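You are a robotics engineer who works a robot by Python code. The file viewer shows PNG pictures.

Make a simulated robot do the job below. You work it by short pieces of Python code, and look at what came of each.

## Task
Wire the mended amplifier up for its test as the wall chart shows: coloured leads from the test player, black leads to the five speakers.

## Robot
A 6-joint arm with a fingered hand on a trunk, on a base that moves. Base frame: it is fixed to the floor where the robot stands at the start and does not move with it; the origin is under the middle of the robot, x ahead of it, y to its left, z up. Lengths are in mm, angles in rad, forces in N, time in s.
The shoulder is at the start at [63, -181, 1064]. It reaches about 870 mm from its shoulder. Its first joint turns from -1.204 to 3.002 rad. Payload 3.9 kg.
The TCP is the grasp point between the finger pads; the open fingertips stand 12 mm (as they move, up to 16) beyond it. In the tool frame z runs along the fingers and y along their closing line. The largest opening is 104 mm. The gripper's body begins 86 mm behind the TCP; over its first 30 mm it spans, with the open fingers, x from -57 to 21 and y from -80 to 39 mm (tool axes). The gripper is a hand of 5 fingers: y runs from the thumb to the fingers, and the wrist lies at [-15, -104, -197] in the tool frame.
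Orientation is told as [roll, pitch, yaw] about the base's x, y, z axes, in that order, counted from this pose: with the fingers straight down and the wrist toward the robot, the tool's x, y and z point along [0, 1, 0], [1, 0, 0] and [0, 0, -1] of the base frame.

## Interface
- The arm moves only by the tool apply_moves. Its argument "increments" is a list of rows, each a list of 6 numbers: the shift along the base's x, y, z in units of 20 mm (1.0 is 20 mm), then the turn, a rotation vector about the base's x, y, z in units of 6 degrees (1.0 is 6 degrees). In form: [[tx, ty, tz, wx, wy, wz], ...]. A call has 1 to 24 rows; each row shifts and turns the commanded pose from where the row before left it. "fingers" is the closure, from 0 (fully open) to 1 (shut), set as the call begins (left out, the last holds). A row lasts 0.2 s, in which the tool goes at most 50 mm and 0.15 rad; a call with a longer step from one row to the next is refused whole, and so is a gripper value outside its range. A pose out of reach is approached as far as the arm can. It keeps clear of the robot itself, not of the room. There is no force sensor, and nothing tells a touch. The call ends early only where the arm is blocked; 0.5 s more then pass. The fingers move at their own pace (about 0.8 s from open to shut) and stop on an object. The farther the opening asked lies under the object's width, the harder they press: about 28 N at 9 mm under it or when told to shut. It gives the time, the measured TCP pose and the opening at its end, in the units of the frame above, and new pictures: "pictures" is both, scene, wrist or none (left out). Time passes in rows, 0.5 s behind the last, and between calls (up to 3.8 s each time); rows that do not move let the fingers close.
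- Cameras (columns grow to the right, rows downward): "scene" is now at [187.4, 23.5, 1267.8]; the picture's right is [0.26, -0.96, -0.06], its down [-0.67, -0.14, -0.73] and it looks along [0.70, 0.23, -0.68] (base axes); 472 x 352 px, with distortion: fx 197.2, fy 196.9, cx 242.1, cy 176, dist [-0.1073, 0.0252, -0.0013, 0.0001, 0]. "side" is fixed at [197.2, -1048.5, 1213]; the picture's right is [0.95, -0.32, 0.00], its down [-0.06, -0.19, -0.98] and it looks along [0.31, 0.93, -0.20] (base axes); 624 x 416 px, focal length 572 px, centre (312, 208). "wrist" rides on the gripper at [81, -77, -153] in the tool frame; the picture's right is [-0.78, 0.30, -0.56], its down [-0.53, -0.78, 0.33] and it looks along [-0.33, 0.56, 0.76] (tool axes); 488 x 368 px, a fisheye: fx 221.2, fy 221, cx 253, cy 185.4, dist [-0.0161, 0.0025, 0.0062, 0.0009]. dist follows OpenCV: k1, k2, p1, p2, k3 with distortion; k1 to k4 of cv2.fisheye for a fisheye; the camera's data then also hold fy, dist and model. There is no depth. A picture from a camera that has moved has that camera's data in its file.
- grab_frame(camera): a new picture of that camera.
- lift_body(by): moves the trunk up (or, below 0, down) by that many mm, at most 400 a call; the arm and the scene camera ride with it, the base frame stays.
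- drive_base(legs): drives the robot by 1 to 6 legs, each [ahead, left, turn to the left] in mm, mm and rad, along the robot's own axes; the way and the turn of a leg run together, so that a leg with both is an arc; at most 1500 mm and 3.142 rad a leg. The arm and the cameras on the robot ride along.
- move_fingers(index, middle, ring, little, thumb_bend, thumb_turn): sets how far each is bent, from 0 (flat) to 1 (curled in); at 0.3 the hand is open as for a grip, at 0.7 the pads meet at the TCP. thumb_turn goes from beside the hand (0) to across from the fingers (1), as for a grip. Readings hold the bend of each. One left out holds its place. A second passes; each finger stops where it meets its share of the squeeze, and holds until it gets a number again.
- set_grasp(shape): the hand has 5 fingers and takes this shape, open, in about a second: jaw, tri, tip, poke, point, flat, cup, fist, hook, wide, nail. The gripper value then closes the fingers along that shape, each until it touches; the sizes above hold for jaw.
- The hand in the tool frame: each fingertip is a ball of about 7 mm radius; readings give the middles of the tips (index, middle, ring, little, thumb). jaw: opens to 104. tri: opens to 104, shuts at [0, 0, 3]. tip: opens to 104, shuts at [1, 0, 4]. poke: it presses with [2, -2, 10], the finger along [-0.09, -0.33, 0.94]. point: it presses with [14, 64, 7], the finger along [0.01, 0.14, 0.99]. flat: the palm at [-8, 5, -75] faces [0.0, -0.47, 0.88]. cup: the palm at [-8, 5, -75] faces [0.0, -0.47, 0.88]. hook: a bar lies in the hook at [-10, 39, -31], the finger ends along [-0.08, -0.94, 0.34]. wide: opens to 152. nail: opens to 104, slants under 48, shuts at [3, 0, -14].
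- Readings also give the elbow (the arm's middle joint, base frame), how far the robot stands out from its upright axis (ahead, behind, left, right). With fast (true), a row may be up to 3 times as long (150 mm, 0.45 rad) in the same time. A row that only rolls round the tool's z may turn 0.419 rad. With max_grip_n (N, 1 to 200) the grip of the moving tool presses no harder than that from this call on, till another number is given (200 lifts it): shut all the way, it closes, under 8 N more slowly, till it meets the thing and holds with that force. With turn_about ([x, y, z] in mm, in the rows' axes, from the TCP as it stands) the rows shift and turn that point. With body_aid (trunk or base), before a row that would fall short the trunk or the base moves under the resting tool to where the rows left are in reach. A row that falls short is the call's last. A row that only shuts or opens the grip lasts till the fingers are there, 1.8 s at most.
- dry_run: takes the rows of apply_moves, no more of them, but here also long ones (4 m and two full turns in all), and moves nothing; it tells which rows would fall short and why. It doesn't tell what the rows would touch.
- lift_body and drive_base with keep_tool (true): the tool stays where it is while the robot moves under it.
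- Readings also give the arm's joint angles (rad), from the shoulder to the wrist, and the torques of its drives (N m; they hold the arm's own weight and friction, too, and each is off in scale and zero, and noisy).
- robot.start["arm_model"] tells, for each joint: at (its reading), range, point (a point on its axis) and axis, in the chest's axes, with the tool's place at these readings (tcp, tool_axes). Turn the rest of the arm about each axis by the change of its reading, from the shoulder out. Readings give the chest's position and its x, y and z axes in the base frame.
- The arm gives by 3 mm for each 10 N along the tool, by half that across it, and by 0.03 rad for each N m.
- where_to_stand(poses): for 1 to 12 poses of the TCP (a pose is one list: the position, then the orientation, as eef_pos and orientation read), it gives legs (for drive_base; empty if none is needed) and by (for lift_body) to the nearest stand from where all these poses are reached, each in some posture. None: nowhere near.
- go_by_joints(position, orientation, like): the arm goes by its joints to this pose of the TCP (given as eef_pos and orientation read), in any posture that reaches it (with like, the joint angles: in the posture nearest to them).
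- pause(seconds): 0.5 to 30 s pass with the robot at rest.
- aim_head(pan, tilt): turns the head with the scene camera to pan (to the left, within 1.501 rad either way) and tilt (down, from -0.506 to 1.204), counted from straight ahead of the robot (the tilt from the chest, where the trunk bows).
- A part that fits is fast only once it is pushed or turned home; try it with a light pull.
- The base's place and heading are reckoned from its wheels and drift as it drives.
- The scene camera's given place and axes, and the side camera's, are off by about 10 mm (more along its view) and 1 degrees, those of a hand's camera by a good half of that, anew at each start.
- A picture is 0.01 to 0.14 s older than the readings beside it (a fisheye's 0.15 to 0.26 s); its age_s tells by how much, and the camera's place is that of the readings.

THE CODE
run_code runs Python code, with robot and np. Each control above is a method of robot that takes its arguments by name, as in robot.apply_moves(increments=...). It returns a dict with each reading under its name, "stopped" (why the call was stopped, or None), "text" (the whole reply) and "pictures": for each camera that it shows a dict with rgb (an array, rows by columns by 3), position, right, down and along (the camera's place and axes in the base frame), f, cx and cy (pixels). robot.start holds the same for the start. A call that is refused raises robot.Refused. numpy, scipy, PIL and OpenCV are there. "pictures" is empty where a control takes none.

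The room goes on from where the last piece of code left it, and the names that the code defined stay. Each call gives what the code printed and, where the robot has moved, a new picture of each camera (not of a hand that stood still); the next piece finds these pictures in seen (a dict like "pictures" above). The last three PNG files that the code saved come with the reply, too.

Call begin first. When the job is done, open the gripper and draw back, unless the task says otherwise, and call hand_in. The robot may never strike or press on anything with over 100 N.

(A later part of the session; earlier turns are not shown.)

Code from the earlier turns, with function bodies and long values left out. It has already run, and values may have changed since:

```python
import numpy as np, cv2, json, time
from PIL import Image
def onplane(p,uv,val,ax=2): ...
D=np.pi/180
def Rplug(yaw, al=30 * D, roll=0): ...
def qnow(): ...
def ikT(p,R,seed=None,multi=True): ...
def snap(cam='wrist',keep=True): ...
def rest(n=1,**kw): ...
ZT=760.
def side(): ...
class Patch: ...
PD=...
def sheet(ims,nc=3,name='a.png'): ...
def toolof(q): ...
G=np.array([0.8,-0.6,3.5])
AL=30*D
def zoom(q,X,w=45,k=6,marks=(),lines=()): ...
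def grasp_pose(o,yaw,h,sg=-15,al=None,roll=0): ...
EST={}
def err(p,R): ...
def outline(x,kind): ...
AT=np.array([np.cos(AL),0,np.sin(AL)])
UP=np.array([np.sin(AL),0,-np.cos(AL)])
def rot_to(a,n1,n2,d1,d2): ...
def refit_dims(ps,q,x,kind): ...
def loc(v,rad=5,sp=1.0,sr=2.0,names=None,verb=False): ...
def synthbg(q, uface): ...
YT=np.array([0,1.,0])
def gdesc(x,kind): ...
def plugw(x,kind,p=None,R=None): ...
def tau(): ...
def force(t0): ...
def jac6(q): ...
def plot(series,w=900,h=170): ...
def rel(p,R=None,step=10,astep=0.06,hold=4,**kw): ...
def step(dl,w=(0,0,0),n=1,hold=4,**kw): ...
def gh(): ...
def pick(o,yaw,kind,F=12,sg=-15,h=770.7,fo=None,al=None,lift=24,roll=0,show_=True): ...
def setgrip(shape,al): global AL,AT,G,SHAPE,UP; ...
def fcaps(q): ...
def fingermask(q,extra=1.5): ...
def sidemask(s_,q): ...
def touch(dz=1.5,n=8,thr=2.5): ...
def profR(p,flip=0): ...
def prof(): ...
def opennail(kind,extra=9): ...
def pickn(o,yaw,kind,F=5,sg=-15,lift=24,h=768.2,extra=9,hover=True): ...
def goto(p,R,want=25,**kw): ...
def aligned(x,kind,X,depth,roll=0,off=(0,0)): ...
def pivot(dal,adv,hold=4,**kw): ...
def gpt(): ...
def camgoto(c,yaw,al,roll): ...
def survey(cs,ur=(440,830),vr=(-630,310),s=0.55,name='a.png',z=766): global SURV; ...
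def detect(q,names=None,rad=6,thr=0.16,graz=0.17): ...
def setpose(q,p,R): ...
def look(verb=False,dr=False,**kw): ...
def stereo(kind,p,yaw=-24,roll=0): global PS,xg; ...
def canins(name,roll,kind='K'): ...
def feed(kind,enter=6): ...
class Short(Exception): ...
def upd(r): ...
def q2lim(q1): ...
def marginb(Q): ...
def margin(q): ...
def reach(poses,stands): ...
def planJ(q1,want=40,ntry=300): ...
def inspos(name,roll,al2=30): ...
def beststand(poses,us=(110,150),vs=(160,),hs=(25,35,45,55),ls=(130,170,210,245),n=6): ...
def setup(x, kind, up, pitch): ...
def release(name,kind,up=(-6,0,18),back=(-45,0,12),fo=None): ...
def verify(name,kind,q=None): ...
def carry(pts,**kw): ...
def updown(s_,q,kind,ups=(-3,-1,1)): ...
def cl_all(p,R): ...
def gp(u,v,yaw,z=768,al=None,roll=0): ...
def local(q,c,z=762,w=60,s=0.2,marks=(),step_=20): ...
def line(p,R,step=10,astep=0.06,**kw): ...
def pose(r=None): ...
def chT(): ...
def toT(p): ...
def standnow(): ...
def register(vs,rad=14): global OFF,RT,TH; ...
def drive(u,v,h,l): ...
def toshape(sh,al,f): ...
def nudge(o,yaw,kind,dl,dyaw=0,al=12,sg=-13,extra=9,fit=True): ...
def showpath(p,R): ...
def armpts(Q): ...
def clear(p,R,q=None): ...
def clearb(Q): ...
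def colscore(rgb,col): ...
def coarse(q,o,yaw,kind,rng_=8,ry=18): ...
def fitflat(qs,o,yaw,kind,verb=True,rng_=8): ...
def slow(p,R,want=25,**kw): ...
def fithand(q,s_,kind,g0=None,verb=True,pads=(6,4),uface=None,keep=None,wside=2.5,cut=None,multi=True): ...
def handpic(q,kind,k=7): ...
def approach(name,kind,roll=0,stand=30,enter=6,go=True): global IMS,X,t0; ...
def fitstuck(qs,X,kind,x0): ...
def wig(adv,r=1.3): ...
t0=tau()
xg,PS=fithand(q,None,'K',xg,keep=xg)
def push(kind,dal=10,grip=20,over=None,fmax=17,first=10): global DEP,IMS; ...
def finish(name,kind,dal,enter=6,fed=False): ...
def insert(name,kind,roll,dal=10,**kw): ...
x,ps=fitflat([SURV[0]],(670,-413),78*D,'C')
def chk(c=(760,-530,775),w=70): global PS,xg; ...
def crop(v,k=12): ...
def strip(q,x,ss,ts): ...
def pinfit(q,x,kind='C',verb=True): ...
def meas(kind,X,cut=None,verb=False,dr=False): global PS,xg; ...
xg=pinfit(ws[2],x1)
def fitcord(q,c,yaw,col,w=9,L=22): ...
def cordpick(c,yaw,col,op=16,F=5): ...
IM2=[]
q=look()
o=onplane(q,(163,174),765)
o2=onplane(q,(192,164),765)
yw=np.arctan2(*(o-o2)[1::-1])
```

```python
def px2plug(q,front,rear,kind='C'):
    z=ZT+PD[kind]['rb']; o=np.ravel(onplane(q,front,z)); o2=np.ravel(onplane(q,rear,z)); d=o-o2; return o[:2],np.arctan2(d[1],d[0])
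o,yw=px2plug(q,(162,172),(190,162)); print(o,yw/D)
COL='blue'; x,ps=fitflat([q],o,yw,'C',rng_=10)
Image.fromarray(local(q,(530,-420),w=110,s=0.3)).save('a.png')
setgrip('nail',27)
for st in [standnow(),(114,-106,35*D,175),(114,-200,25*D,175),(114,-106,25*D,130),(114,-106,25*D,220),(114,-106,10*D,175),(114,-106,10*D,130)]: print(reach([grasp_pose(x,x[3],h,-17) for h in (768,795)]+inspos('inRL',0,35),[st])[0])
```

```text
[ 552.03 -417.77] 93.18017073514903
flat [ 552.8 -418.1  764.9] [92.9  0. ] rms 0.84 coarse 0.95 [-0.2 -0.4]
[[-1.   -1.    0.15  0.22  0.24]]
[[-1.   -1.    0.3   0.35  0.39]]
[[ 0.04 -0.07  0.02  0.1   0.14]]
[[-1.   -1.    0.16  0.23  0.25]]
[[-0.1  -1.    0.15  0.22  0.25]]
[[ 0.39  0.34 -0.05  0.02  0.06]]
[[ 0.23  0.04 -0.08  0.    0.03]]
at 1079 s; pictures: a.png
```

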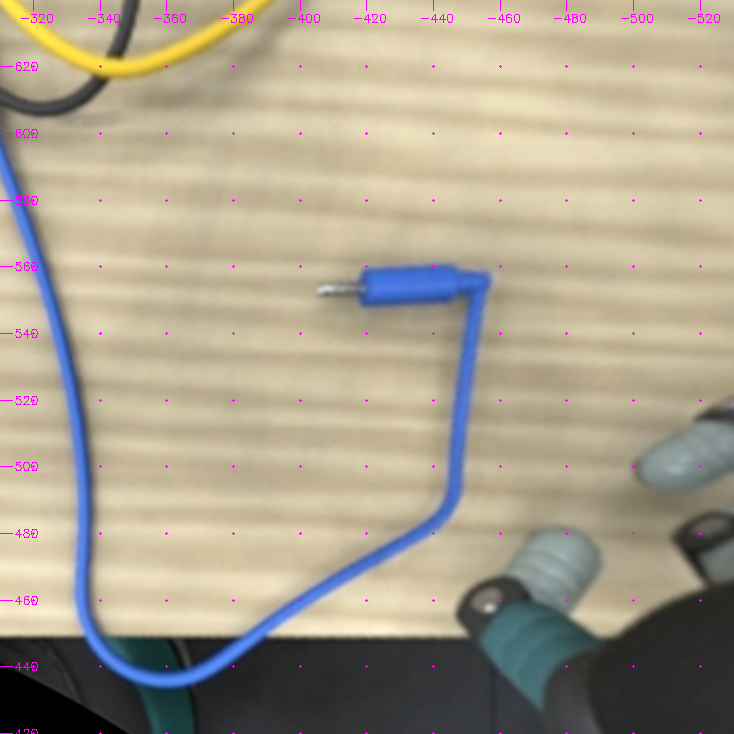

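```python
xb=x.copy()
P=[grasp_pose(x,x[3],h,-17) for h in (768,795)]+inspos('inRL',0,35)+[gp(565,-315,14,al=0),gp(710,-475,-63)]
beststand(P,us=(60,90,114),vs=(-106,-50,0),hs=(10,15,20,25),ls=(175,210,245),n=10)
```

```text
[ 60.   0.  15. 175.] [ 0.5   0.44  0.28  0.33  0.16  0.35 -1.  ]
[ 60.   0.  20. 175.] [ 0.38  0.31  0.35  0.4   0.31  0.39 -1.  ]
[ 60. -50.  25. 210.] [ 0.22  0.15  0.33  0.35  0.16  0.34 -1.  ]
[ 60.   0.  25. 210.] [ 0.42  0.3   0.41  0.42  0.24  0.45 -1.  ]
[ 90.   0.  10. 175.] [ 0.54  0.48  0.16  0.22  0.24  0.24 -1.  ]
[ 90.   0.  15. 175.] [ 0.38  0.31  0.23  0.29  0.31  0.31 -1.  ]
[ 90. -50.  25. 245.] [ 0.23  0.16  0.27  0.33  0.2   0.28 -1.  ]
[114.   0.  20. 245.] [ 0.42  0.34  0.26  0.31  0.33  0.3  -1.  ]
[114.   0.  15. 175.] [ 0.3   0.23  0.2   0.25  0.27  0.29 -1.  ]
[114.   0.  20. 210.] [ 0.33  0.2   0.26  0.31  0.33  0.32 -1.  ]
at 1079 s; pictures: none, as the robot has not moved
```

```python
p,R=gp(590,-400,35,860,al=10); slow(p,R)
drive(114,0,20,210)
vs=[]
for a in [(690,-260,40,900,20),(680,-160,60,890,20)]:
    p,R=gp(*a)
    if goto(p,R) is not None: rest(4); vs.append(snap())
register(vs)
```

```text
(114.3, -2.1, 0.3462343499937783, 210.0) [ 561.26 -336.57  879.3 ]
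reg 10 [-1.34 -1.66 -0.17 -2.77 -0.51 -1.95] 0.08
reg 11 [-0.97 -0.05  0.14 -1.82 -0.22 -1.92] 0.05
turn mrad 1.2 shift [ 0.78  0.86 -0.01] (114.8, -2.0, 0.3474553804818171, 210.0)
at 1090 s; pictures: scene, wrist, side
```

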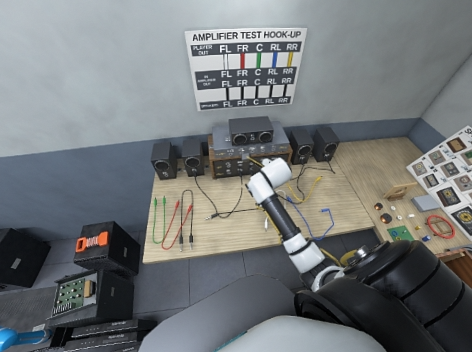

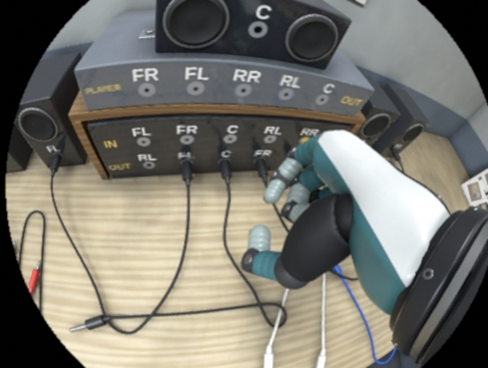

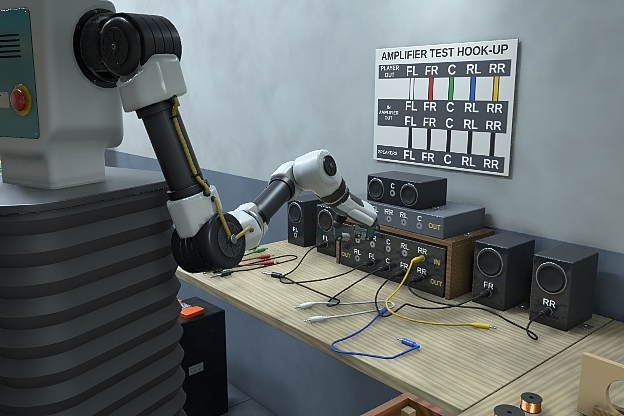

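```python
setgrip('nail',27.5); COL='blue'
carry([(570,-400,870,80)])
xg=pickn(xb[:2],xb[3],'C',sg=-18,lift=20)
if xg is not None:
    rest(4,fingers=1.0,max_grip_n=8); rest(3); q=look(); xg=pinfit(q,xg)
```

```text
no IK [ 571.27 -395.68  855.98]
Traceback (most recent call last):
  File "code154", line 3, in <module>
    carry([(570,-400,870,80)])
    ~~~~~^^^^^^^^^^^^^^^^^^^^^
  File "code69", line 5, in carry
    if goto(p,R,want=15,**kw) is None: raise Short('no path')
                                       ^^^^^^^^^^^^^^^^^^^^^^
Short: no path
at 1090 s; pictures: none, as the robot has not moved
```

```python
carry([(570,-380,850,55),(555,-430,805,85)])
xg=pickn(xb[:2],xb[3],'C',sg=-18,lift=20)
if xg is not None:
    rest(4,fingers=1.0,max_grip_n=8); rest(3); q=look(); xg=pinfit(q,xg)
```

```text
no IK [ 572.98 -376.62  835.98]
Traceback (most recent call last):
  File "code155", line 2, in <module>
    carry([(570,-380,850,55),(555,-430,805,85)])
    ~~~~~^^^^^^^^^^^^^^^^^^^^^^^^^^^^^^^^^^^^^^^
  File "code69", line 5, in carry
    if goto(p,R,want=15,**kw) is None: raise Short('no path')
                                       ^^^^^^^^^^^^^^^^^^^^^^
Short: no path
at 1090 s; pictures: none, as the robot has not moved
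```

```python
print(qnow())
for z in (768,800,850):
    print(z); print(reach([gp(u,v,y,z) for u,v in ((554,-435),(570,-380),(600,-330)) for y in (15,35,55,75,93,110)],[standnow()])[0].reshape(3,6))
p,R=grasp_pose(xb,xb[3],795,-18); print(ikT(p,R)); pa=showpath(p,R)
```

```text
[ 0.06  0.26  1.87 -0.08 -1.27  1.06]
768
[[ 0.58  0.31 -1.   -0.1   0.34  0.51]
 [ 0.46  0.46  0.11 -0.05  0.18  0.58]
 [ 0.35  0.45  0.28  0.14  0.24  0.57]]
800
[[ 0.51  0.34 -1.   -1.    0.15  0.51]
 [ 0.53  0.52  0.14 -0.14  0.08  0.5 ]
 [ 0.39  0.52  0.34  0.12  0.16  0.5 ]]
850
[[ 0.14 -1.   -1.   -1.   -1.    0.07]
 [ 0.58  0.28 -1.   -1.   -1.    0.17]
 [ 0.48  0.6   0.38 -0.   -0.14  0.35]]
[-0.61  1.26  1.25  2.66 -0.49 -0.89]
[ 682. -176.  878.] yaw 65 pitch -9 (62.3, 15)
[ 671. -231.  848.] yaw 82 pitch -13 (65.1, 15)
[ 644. -279.  830.] yaw 95 pitch -10 (67.9, 11)
[ 615. -316.  823.] yaw 103 pitch -4 (56.1, 11)
[ 590. -347.  820.] yaw 105 pitch 2 (51.3, 11)
[ 574. -383.  813.] yaw 101 pitch 4 (44.9, 9)
[ 554. -436.  795.] yaw 93 pitch -0 (29.8, 16)
[ 554. -436.  795.] yaw 93 pitch -0 (29.8, 16)
at 1090 s; pictures: none, as the robot has not moved
```

```python
goto(*gp(630,-190,62,890,20)); p,R=grasp_pose(xb,xb[3],797,-18); slow(p,R)
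xg=pickn(xb[:2],xb[3],'C',sg=-18,lift=20)
if xg is not None:
    rest(4,fingers=1.0,max_grip_n=8); rest(3); q=look(); xg=pinfit(q,xg); print(qnow())
    pa=showpath(*gp(620,-330,30,850))
```

```text
flat [ 552.1 -417.9  764.9] [95.5 -0. ] rms 0.71 coarse 0.90 [ 0.3 -0.8]
flat [ 552.2 -418.1  764.9] [94.4  0. ] rms 0.92 coarse 0.88 [ 0.1 -0.2]
at [ 0.61  0.68  0.81  0.17 -0.1  -0.04] 769.0 -2.2
at [ 0.02  0.02  0.7  -0.24 -0.07  0.03] 768.9 -4.2
shut 5.5 [4.2, 7.2, -13.6] [2.6, -13.3, -15.0] 768.8 [ 0.23  0.18 -2.91]
hand s=-17.2 y=0.2 up=-3.9 yaw=-8.7 pitch=0.0 tip [30.6 -4.4 -3.9] rms 0.82
lifted 5.0 [4.2, 8.4, -13.3] [2.6, -13.3, -15.0]
hand s=-17.0 y=0.1 up=-3.9 yaw=-10.8 pitch=0.0 tip [30.2 -5.5 -3.9] rms 0.8
pin s=-17.2 y=-0.9 up=-3.9 yaw=-4.6 pitch=0.0 tip [30.7 -3.4 -3.9] body off -0.19 w 10.7
[-0.6   1.25  1.26  2.6  -0.5  -0.87]
[ 557. -417.  793.] yaw 98 pitch 1 (28.4, 9)
[ 561. -382.  804.] yaw 103 pitch 2 (35.3, 11)
[ 572. -367.  812.] yaw 102 pitch -4 (42.1, 11)
[ 591. -361.  819.] yaw 93 pitch -12 (52.4, 15)
[ 613. -354.  829.] yaw 77 pitch -18 (67.3, 13)
[ 627. -345.  839.] yaw 59 pitch -16 (79.5, 16)
[ 629. -337.  846.] yaw 42 pitch -8 (82.9, 16)
[ 620. -330.  850.] yaw 30 pitch -0 (84.8, 16)
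[ 620. -330.  850.] yaw 30 pitch -0 (84.8, 16)
at 1112 s; pictures: scene, wrist, side, a.png
```

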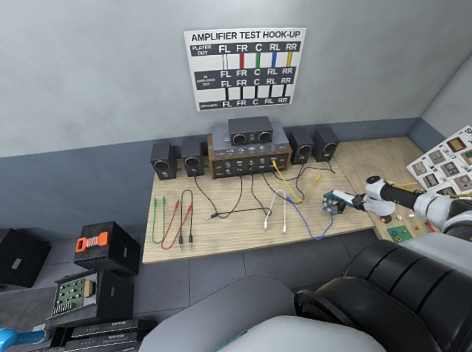

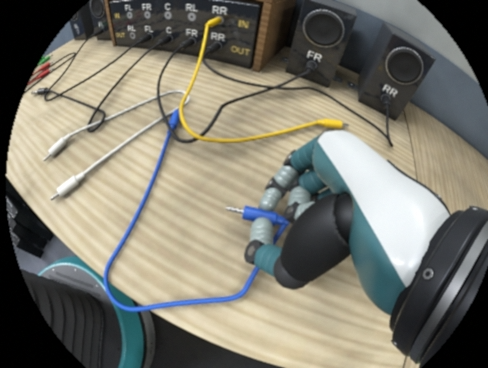

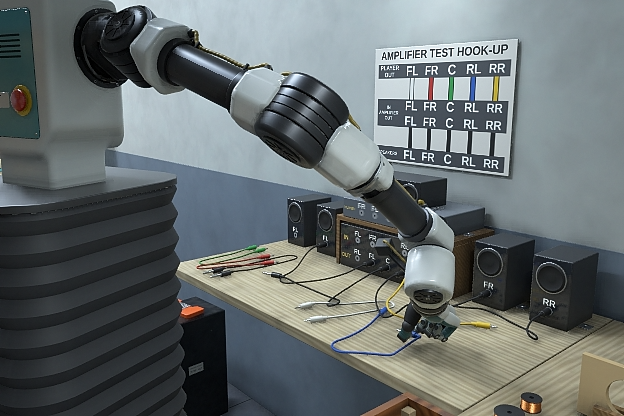

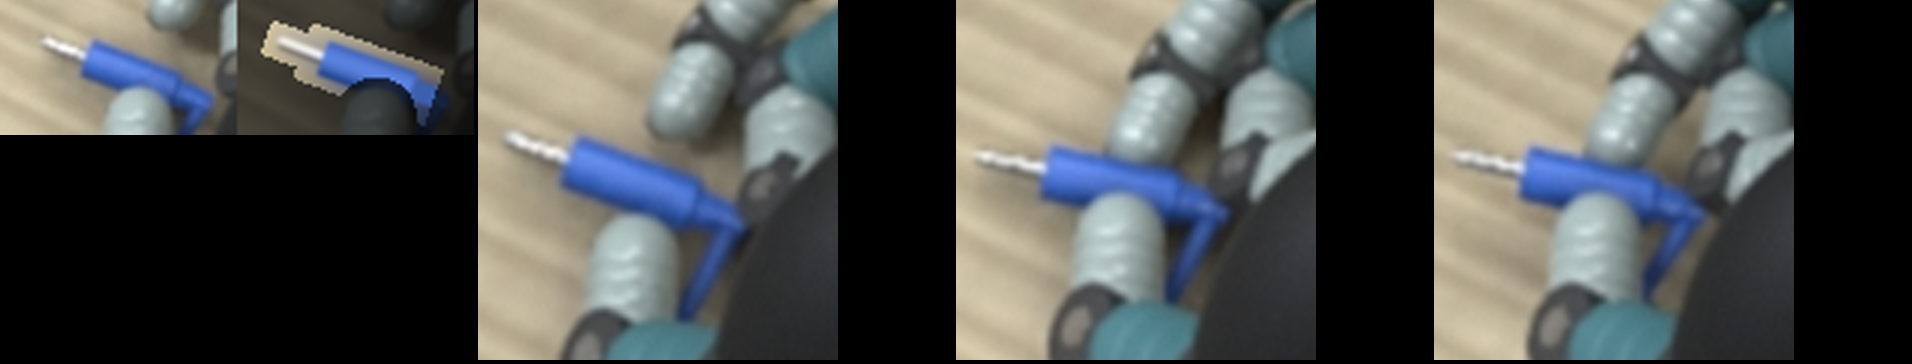

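```python
slow(*gp(620,-330,30,850))
def stereo(kind,p,yaw=-24,roll=0):
    global xg,PS
    R=Rplug(yaw*D,AL,roll*D); r=goto(np.array(p)-R@G,R,want=15)
    if r is None: return None
    rest(4); q=look(); s_=side(); x0=pinfit(q,xg) if kind=='C' else fithand(q,None,kind,xg,keep=xg,verb=False)[0]; xg,PS=fithand(q,s_,kind,x0,pads=(5,4),multi=False)
    if kind=='C': xg=pinfit(q,xg)
    return [PS[0].pic(3),PS[1].pic(9),updown(s_,q,kind,(-5,-3,-1))]
print(reach([gp(690,-370,y,850) for y in (-20,-30,-38,-45)],[standnow()])[0])
carry([(670,-350,850,-5)])
ims=stereo('C',[690,-370,850],yaw=-38); sheet(ims,3)
```

```text
[[0.43 0.34 0.29 0.25]]
pin s=-17.1 y=-1.3 up=-3.9 yaw=-4.1 pitch=0.0 tip [30.6 -3.5 -3.9] body off -0.10 w 10.5
hand s=-17.0 y=-1.0 up=-3.9 yaw=-4.6 pitch=-0.0 tip [30.5 -3.5 -3.9] rms 2.12
pin s=-17.1 y=-1.3 up=-3.9 yaw=-4.1 pitch=-0.0 tip [30.6 -3.5 -3.9] body off -0.10 w 10.5
at 1126 s; pictures: scene, wrist, side, a.png
```

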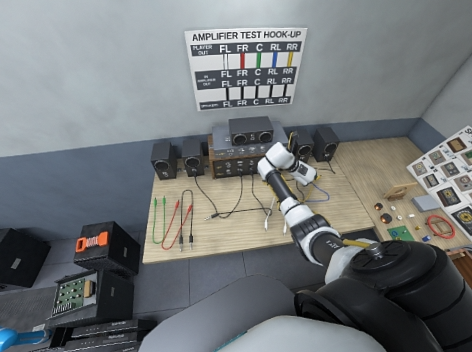

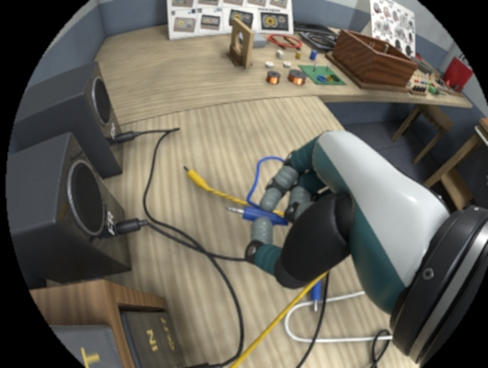

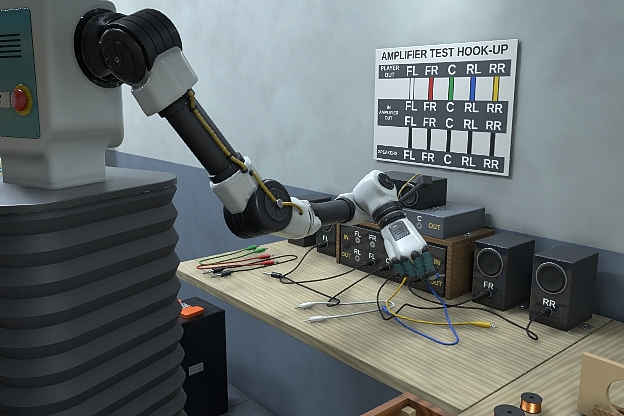

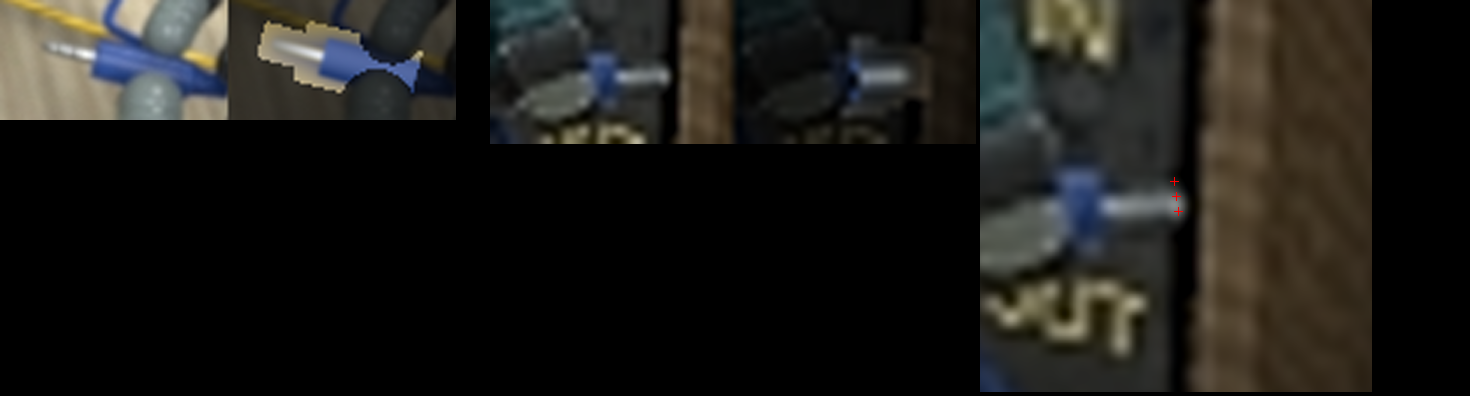

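```python
xg=setup(xg,'C',-3.9,0)
carry([(685,-300,870,-15),(690,-215,865,0)])
ok=approach('inRL','C',roll=0,stand=44,enter=4.5); print(ok,cl_all(EST['p'],EST['R'])[[0,15,16]])
```

```text
pin s=-17.4 y=-1.5 up=-3.9 yaw=-1.6 pitch=-0.0 tip [31.  -2.4 -3.9] body off -0.00 w 10.6
[-43.13  -1.5   -0.15] [ 1.   -0.04  0.  ] 5 True
[-37.72   0.04   0.03] [ 1. -0.  0.] 6 True
  moved in hand? [-0.4 -1.5 -0.2]
[-11.12  -0.26   0.1 ] [ 1. -0.  0.] 1 [ 0.18 -0.2   0.05]
  moved in hand? [-0.4 -1.7 -0.2]
[-4.  0.  0.] [ 1. -0.  0.] 0 [0. 0. 0.]
  feed cmd -2.0  read -2.2 [ 0.85 -1.01 -0.56]
  feed cmd -0.0  read -0.9 [ 0.81 -0.94 -0.31]
  feed cmd 2.0  read 1.6 [ 2.35 -0.51 -0.25]
  feed cmd 4.0  read 3.6 [1.02 0.7  0.38]
True [ 6. 25. 15.]
at 1143 s; pictures: scene, wrist, side, a.png
```

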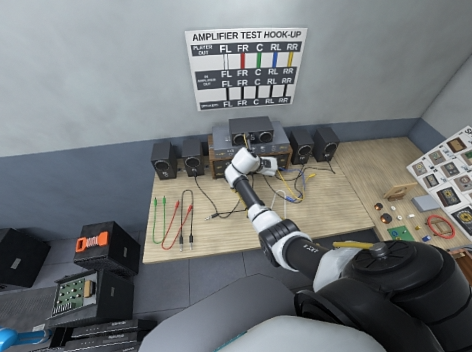

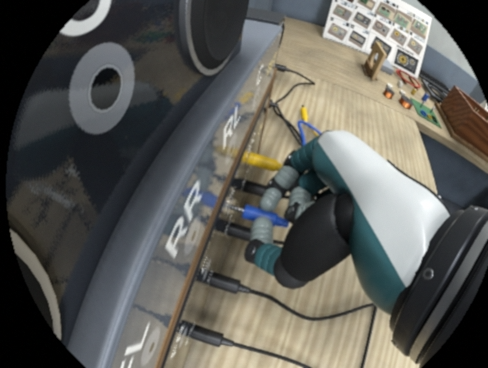

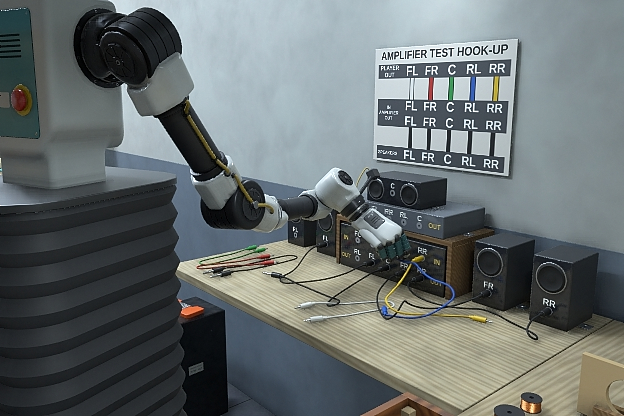

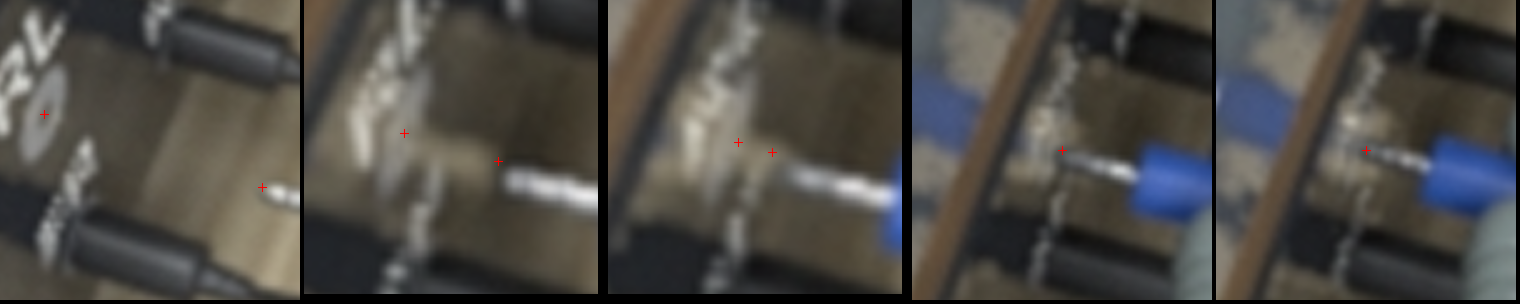

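```python
def meas(kind,X,cut=None,verb=False,dr=False):
    global xg,PS
    q=look(dr=dr)
    if kind=='C':
        x_=pinfit(q,xg,verb=verb); tip=lambda x:x[:3]+rot_to(AT,YT,UP,x[3],x[4])*13.7; mv=np.linalg.norm(tip(x_)-tip(xg))
        if dr and mv>0.6: print('  moved in hand?',(tip(x_)-tip(xg)).round(1))
        if not dr or 0.6<mv<4: xg=x_
    else: xg,PS=fithand(q,None,kind,xg,uface=X[0],keep=xg,pads=(5,),verb=verb,cut=cut)
    t_,a_=plugw(xg,kind); return t_-X,a_,q
F=push('C',dal=7,first=8,grip=18,fmax=15); print(DEP,cl_all(*pose())[[0,15,16]])
```

```text
6/3.9:3.0N 8/5.5:4.4N 10/8.1:3.0N 12/8.5:4.4N 14/8.8:6.4N 16/11.7:8.5N 18/11.1:9.0N 20/14.7:11.6N 22/16.2:9.8N 24/16.9:10.8N 26/17.1:12.6N [12.6 -0.6  0.2] 4.5
25.999251820214226 [13. 15.  3.]
at 1154 s; pictures: scene, wrist, side, c.png
```

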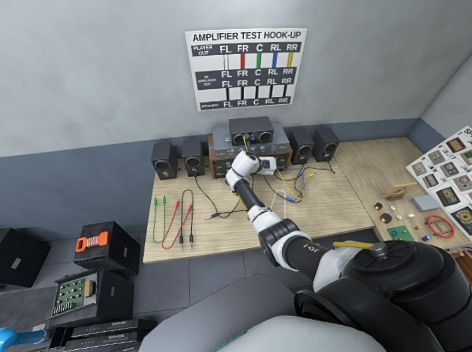

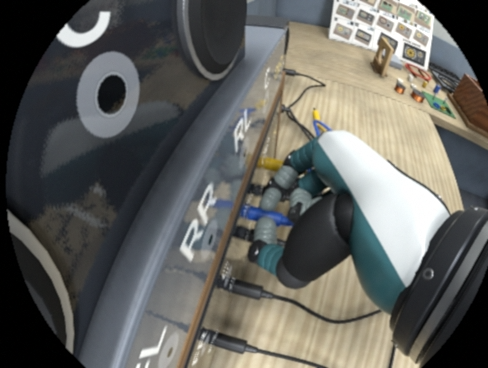

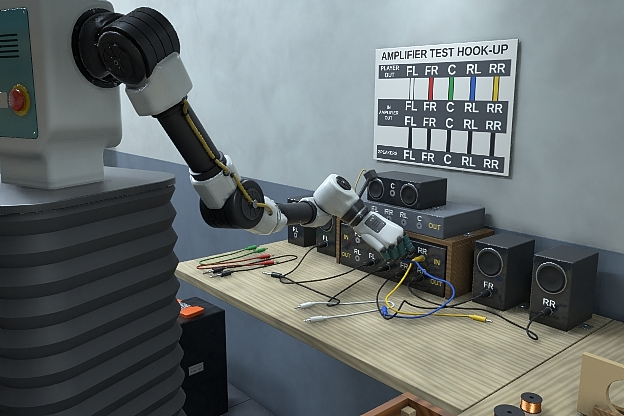

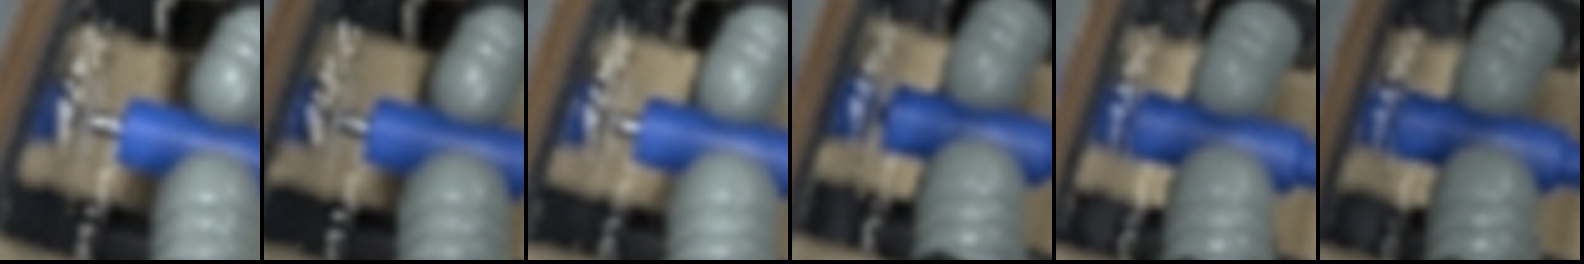

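```python
step([2,0,0],hold=3); print(force(t0)); release('inRL','C')
```

```text
[15.23 -1.51 -0.88]
pull [-3.8  0.6 -1.5]
inRL gap by rear edge 1.75 rings 6
at 1165 s; pictures: scene, wrist, side, b.png
```

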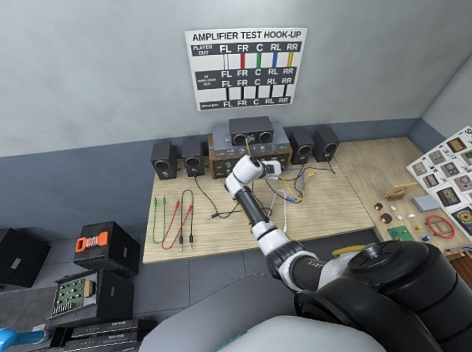

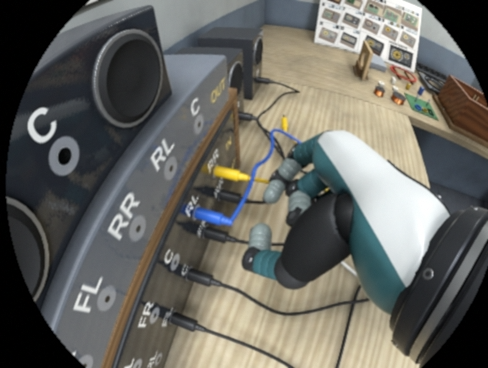

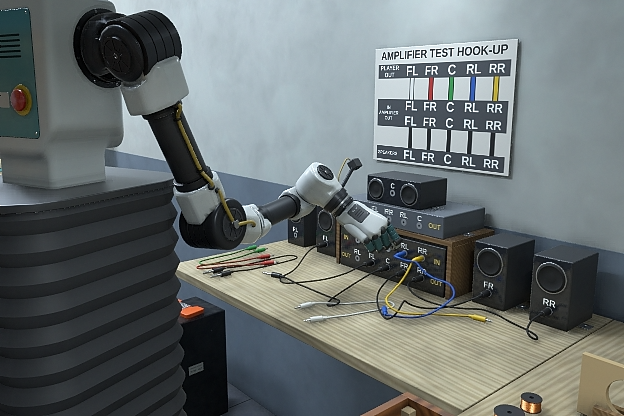

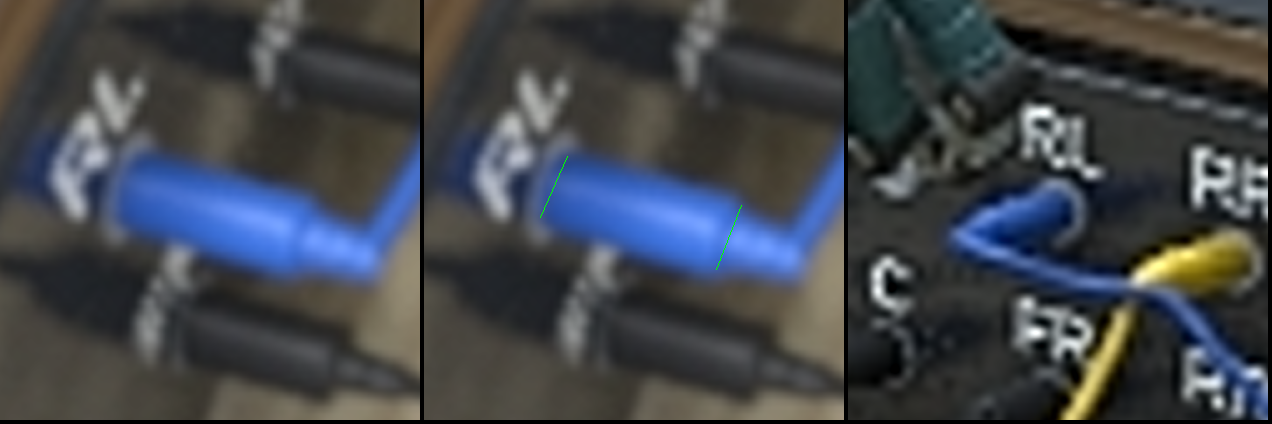

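```python
step([-30,0,20],n=3)
survey([([640,-300,990],40,-5,10),([620,-170,990],50,-5,10),([600,-20,1000],70,-5,10),([600,130,1000],90,-5,10)],ur=(440,850),vr=(-560,310),s=0.5)
print(len(SURV))
```

```text
skip [600, 130, 1000] [651.73  40.59 851.07] [ 0.39 -0.31  1.44 -0.54 -1.4   0.34]
3
at 1175 s; pictures: scene, wrist, side, a.png
```

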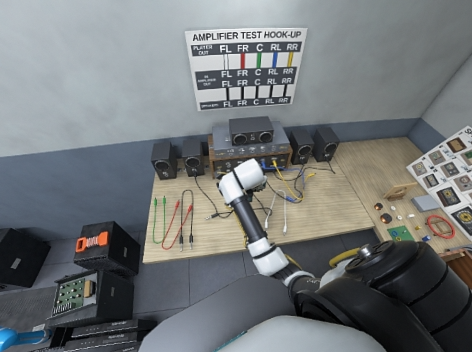

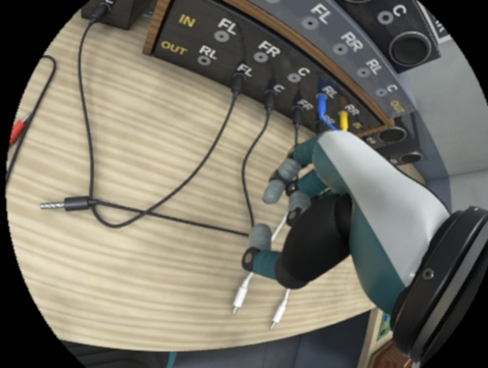

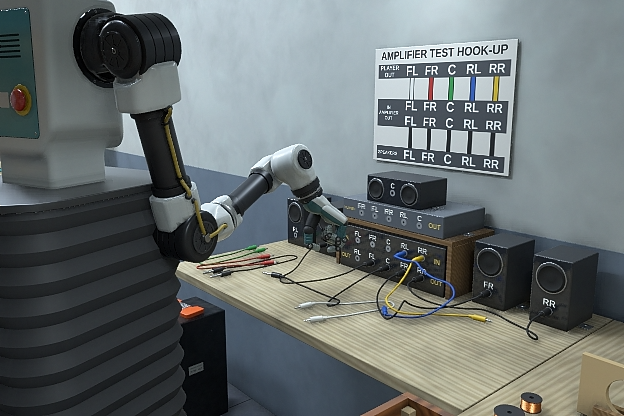

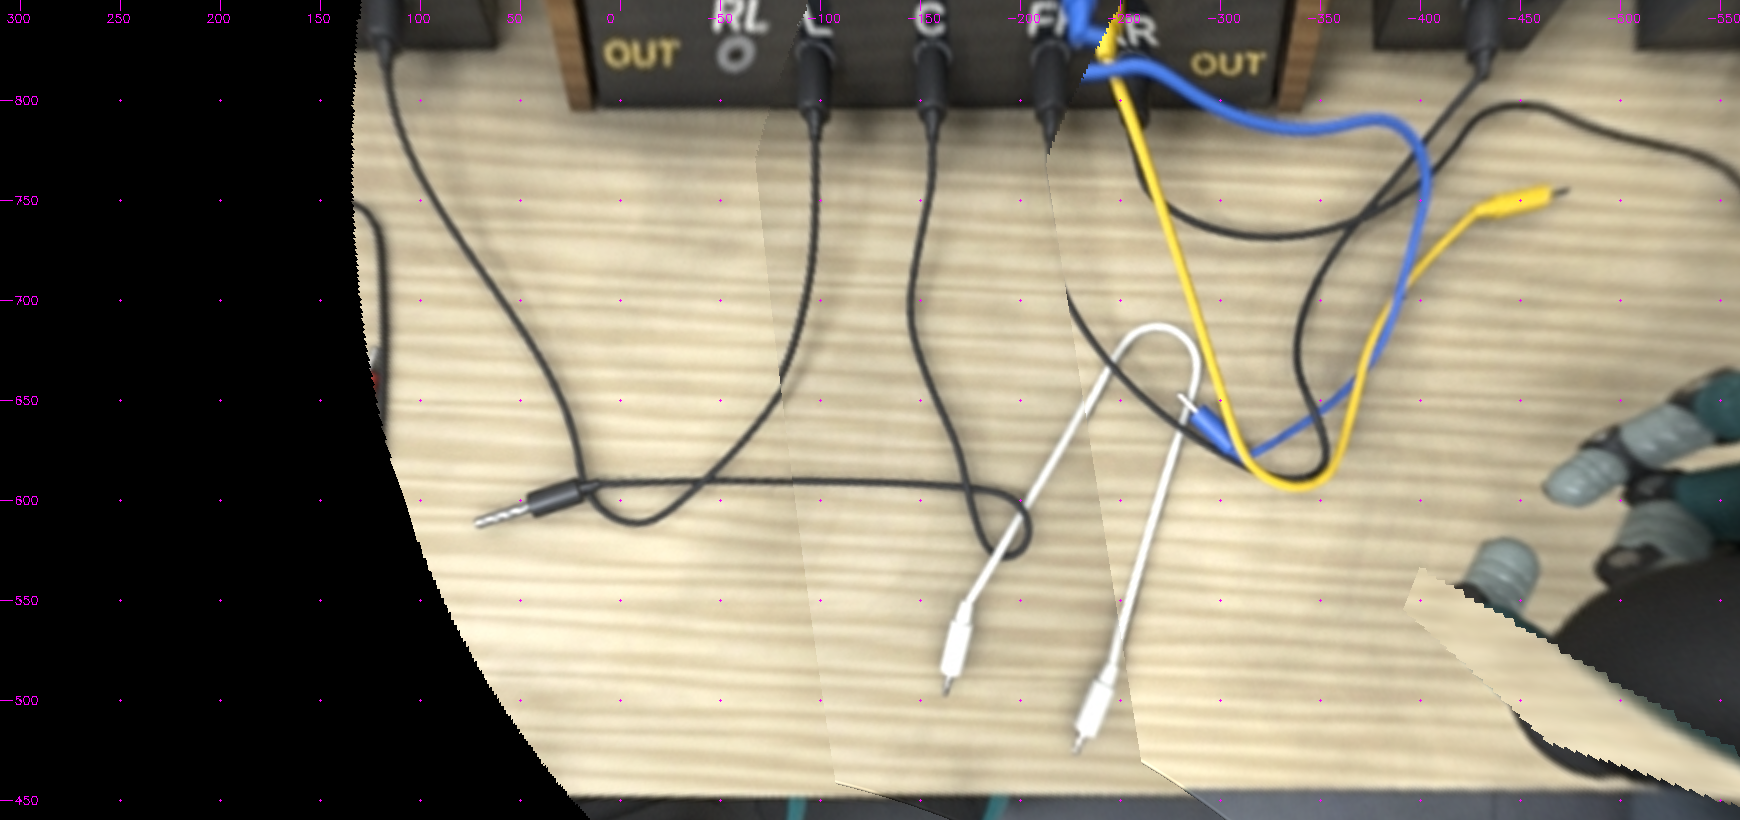

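```python
goto(*gp(600,-160,50,900,10))
drive(110,160,45,170)
vs=[]
for a in [(690,-60,30,900,20),(680,30,50,890,20)]:
    p,R=gp(*a)
    if goto(p,R) is not None: rest(4); vs.append(snap())
register(vs)
survey([([640,150,1000],60,-5,10),([580,230,1000],90,-5,10),([560,120,1000],110,-5,10)],ur=(440,850),vr=(-120,320),s=0.42)
```

```text
(106.1, 159.5, 0.7844553804818172, 169.0) [616.05 222.61 846.5 ]
no IK [692.51 -59.13 885.52]
no IK [682.06  31.68 875.52]
no registration
skip [560, 120, 1000] [639.19  53.68 851.07] None
at 1186 s; pictures: scene, wrist, side, a.png
```

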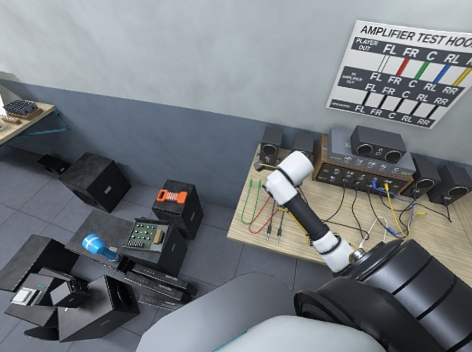

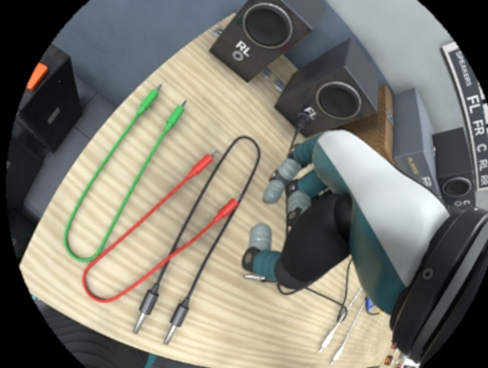

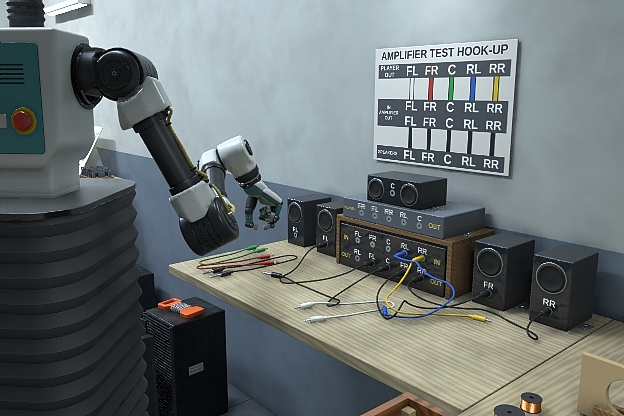

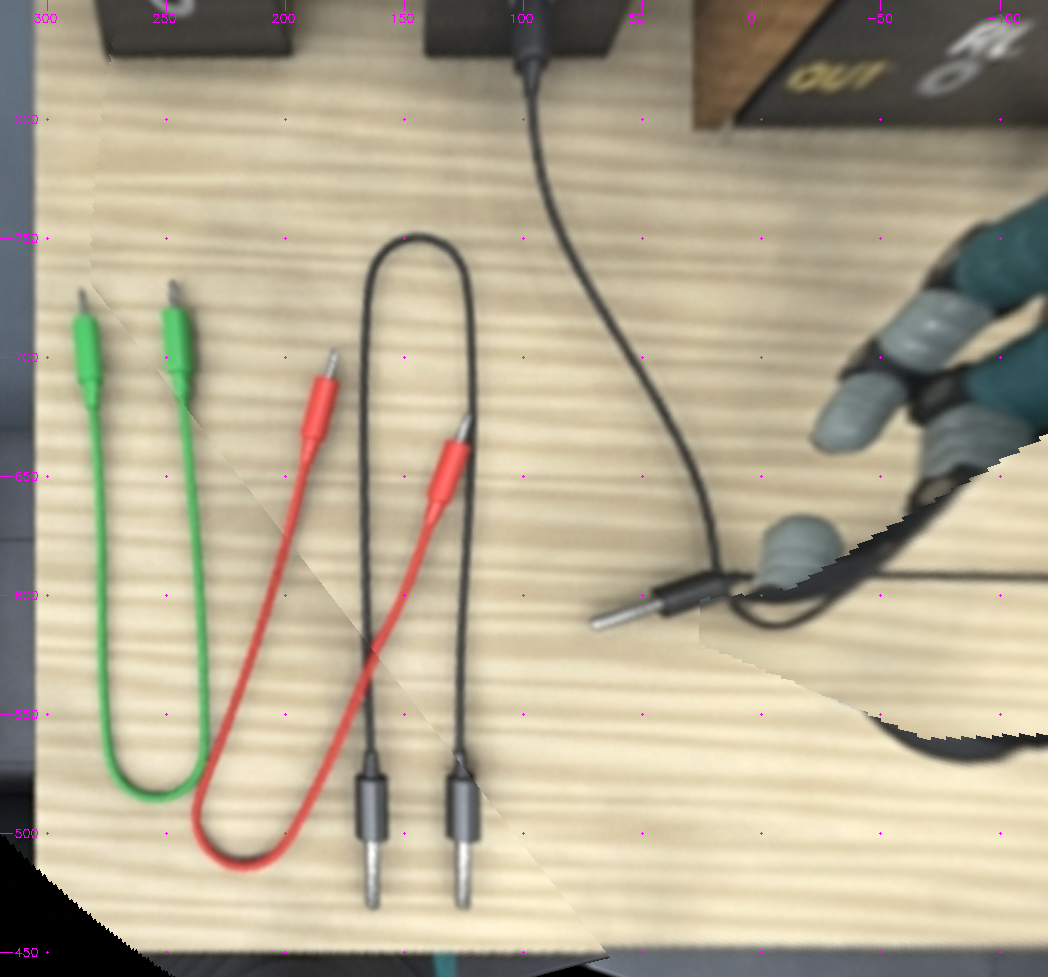

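```python
def autoreg(cands,n=2):
    mg=reach([gp(*a) for a in cands],[standnow()])[0][0]; vs=[]
    for a,m in zip(cands,mg):
        if m>0.12 and len(vs)<n and goto(*gp(*a)) is not None: rest(4); vs.append(snap()); print('at',a)
    register(vs)
autoreg([(u,v,y,z,al) for z,al in ((870,10),(850,20),(870,25)) for u,v,y in ((680,-40,25),(670,20,40),(660,-60,10),(650,40,20))])
setgrip('nail',27)
print(reach([gp(513,125,180),gp(513,100,180),gp(513,100,180,800),gp(513,163,180),gp(513,163,180,800),gp(513,125,180,772,12),gp(513,100,180,800,12)]+inspos('outRL',0,35)+inspos('sRL',15,30),[standnow()])[0])
```

```text
at (670, 20, 40, 870, 10)
at (670, 20, 40, 850, 20)
reg 10 [-0.03 -0.13 -0.47 -1.42  2.78  0.4 ] 0.08
reg 10 [ 0.17 -1.76 -0.11 -6.23  1.37  1.49] 0.06
turn mrad -2.8 shift [-0.09 -0.22  0.6 ] (106.3, 160.8, 0.78170361829131, 169.0)
[[ 0.69  0.7   0.62  0.69  0.59  0.48 -0.    0.38  0.44  0.39  0.31  0.39  0.35]]
at 1192 s; pictures: scene, wrist, side
```

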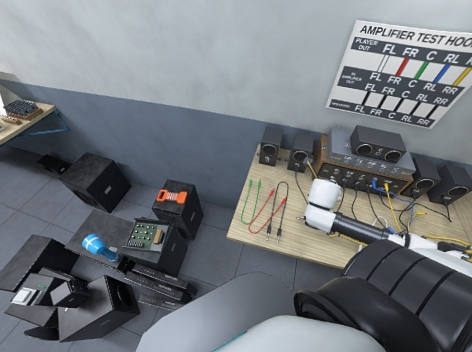

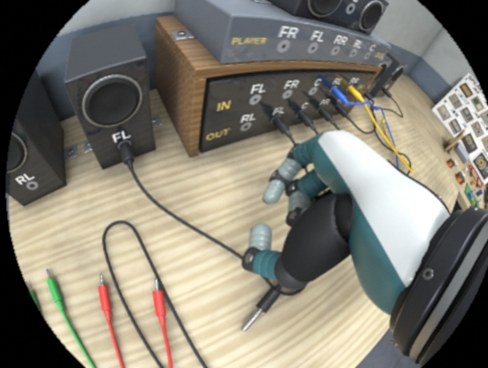

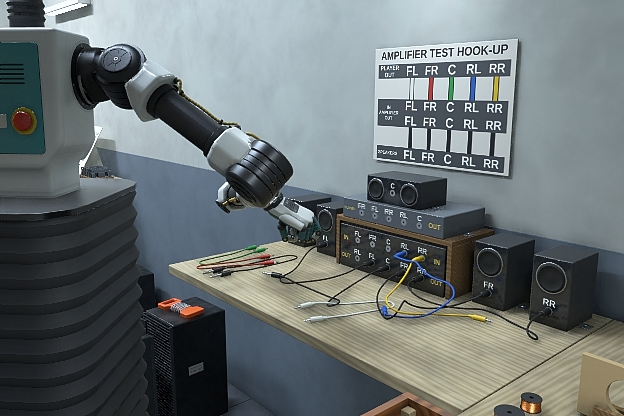

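```python
COL='K'
goto(*gp(600,100,70,850,20))
pa=showpath(*gp(513,125,180,820,20)); slow(*gp(513,125,180,820,20))
res=nudge((496,125),np.pi,'K',np.array([3,-26.]),0,al=20)
```

```text
[597. 106. 844.] yaw 76 pitch -9 (80.2, 16)
[584. 120. 829.] yaw 94 pitch -13 (68.4, 16)
[568. 129. 817.] yaw 113 pitch -15 (58.2, 13)
[551. 133. 810.] yaw 131 pitch -14 (48.4, 13)
[535. 133. 806.] yaw 149 pitch -11 (44.0, 13)
[522. 129. 808.] yaw 164 pitch -8 (46.1, 11)
[514. 126. 815.] yaw 176 pitch -6 (52.7, 16)
[513. 125. 820.] yaw -180 pitch -7 (55.1, 16)
flat [500.7 128.  766. ] [181.4  -0. ] rms 1.5 coarse 0.61 [-1.3 -1. ]
flat [501.1 126.8 765.9] [182.  -0.] rms 1.48 coarse 0.57 [ 0.4 -0.2]
772.0 [-0.32  0.37 -0.72]
Traceback (most recent call last):
  File "code165", line 5, in <module>
    res=nudge((496,125),np.pi,'K',np.array([3,-26.]),0,al=20)
  File "code94", line 18, in nudge
    step([0,0,45],n=4); q=look(); ims.append(zoom(q,gpt(),60,4)); sheet(ims,3)
    ~~~~^^^^^^^^^^^^^^
  File "code41", line 10, in step
    r=upd(robot.apply_moves(increments=[list(np.r_[RT@np.array(dl,float)/20,RT@np.array(w,float)/(6*D)]/n)]*n+Z*hold,**kw))
  File "code61", line 8, in upd
    if bad or r.get('stopped'): raise Short(str(r.get('stopped'))+' '+' '.join(str(r[k]) for k in bad))
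                                ^^^^^^^^^^^^^^^^^^^^^^^^^^^^^^^^^^^^^^^^^^^^^^^^^^^^^^^^^^^^^^^^^^^^^^^
Short: None row 4 (row 4: the arm can't take that pose from this posture; short by 7.0 mm and 0.0 rad)
at 1217 s; pictures: scene, wrist, side
```

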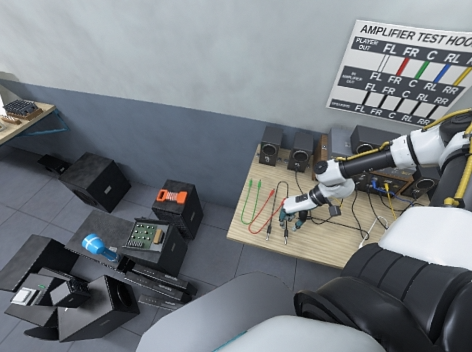

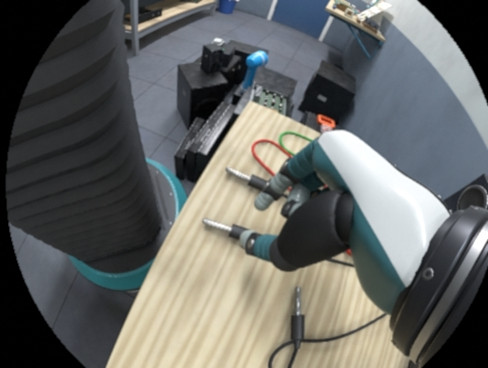

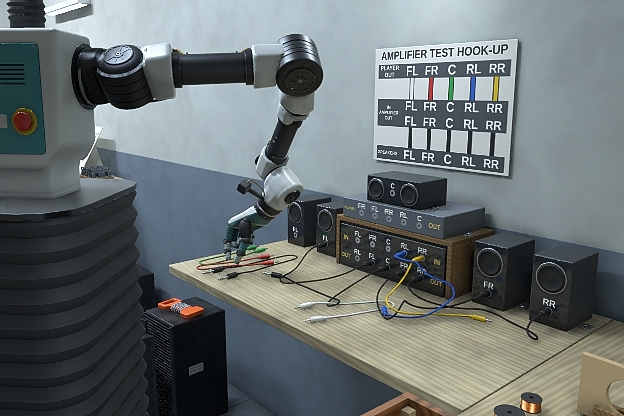

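```python
rest(2); q=look(); print(gpt(),qnow())
x,ps=fitflat([q],(504,101),np.pi,'K',rng_=10)
toshape('nail',26,0.8)
p,R=grasp_pose(x,x[3],800,-17); print(ikT(p,R)); line(p,R)
xg=pickn(x[:2],x[3],'K',sg=-17)
```

```text
[517.89 101.6  809.12] [-0.82  1.79  1.96  2.65 -0.43 -1.27]
flat [504.  100.6 765.9] [188.3  -0. ] rms 1.28 coarse 0.53 [-1.  -0.4]
[-0.4   1.13  1.87  1.84 -1.1  -0.82]
flat [504.3 101.9 765.9] [187.5  -0. ] rms 1.72 coarse 0.48 [ 0.2 -0.7]
flat [504.3 102.8 765.9] [188.8  -0. ] rms 1.84 coarse 0.44 [-2. -0.]
at [-1.1   0.68 -0.39 -0.19 -0.05 -0.27] 767.8 1.2
at [ 0.17 -3.06  1.28 -0.22 -0.12 -0.16] 769.5 0.8
shut 9.2 [4.3, 11.1, -14.2] [3.1, -12.9, -15.4] 768.6 [-0.17  0.16 -0.11]
hand s=-17.6 y=2.5 up=-2.7 yaw=-5.1 pitch=-0.0 tip [47.3 -1.6 -2.7] rms 1.55
lifted 9.1 [4.3, 11.1, -14.2] [3.1, -12.9, -15.4]
hand s=-17.7 y=1.1 up=-2.7 yaw=-2.3 pitch=0.0 tip [47.3 -0.8 -2.7] rms 1.52
at 1233 s; pictures: scene, wrist, side, a.png
```

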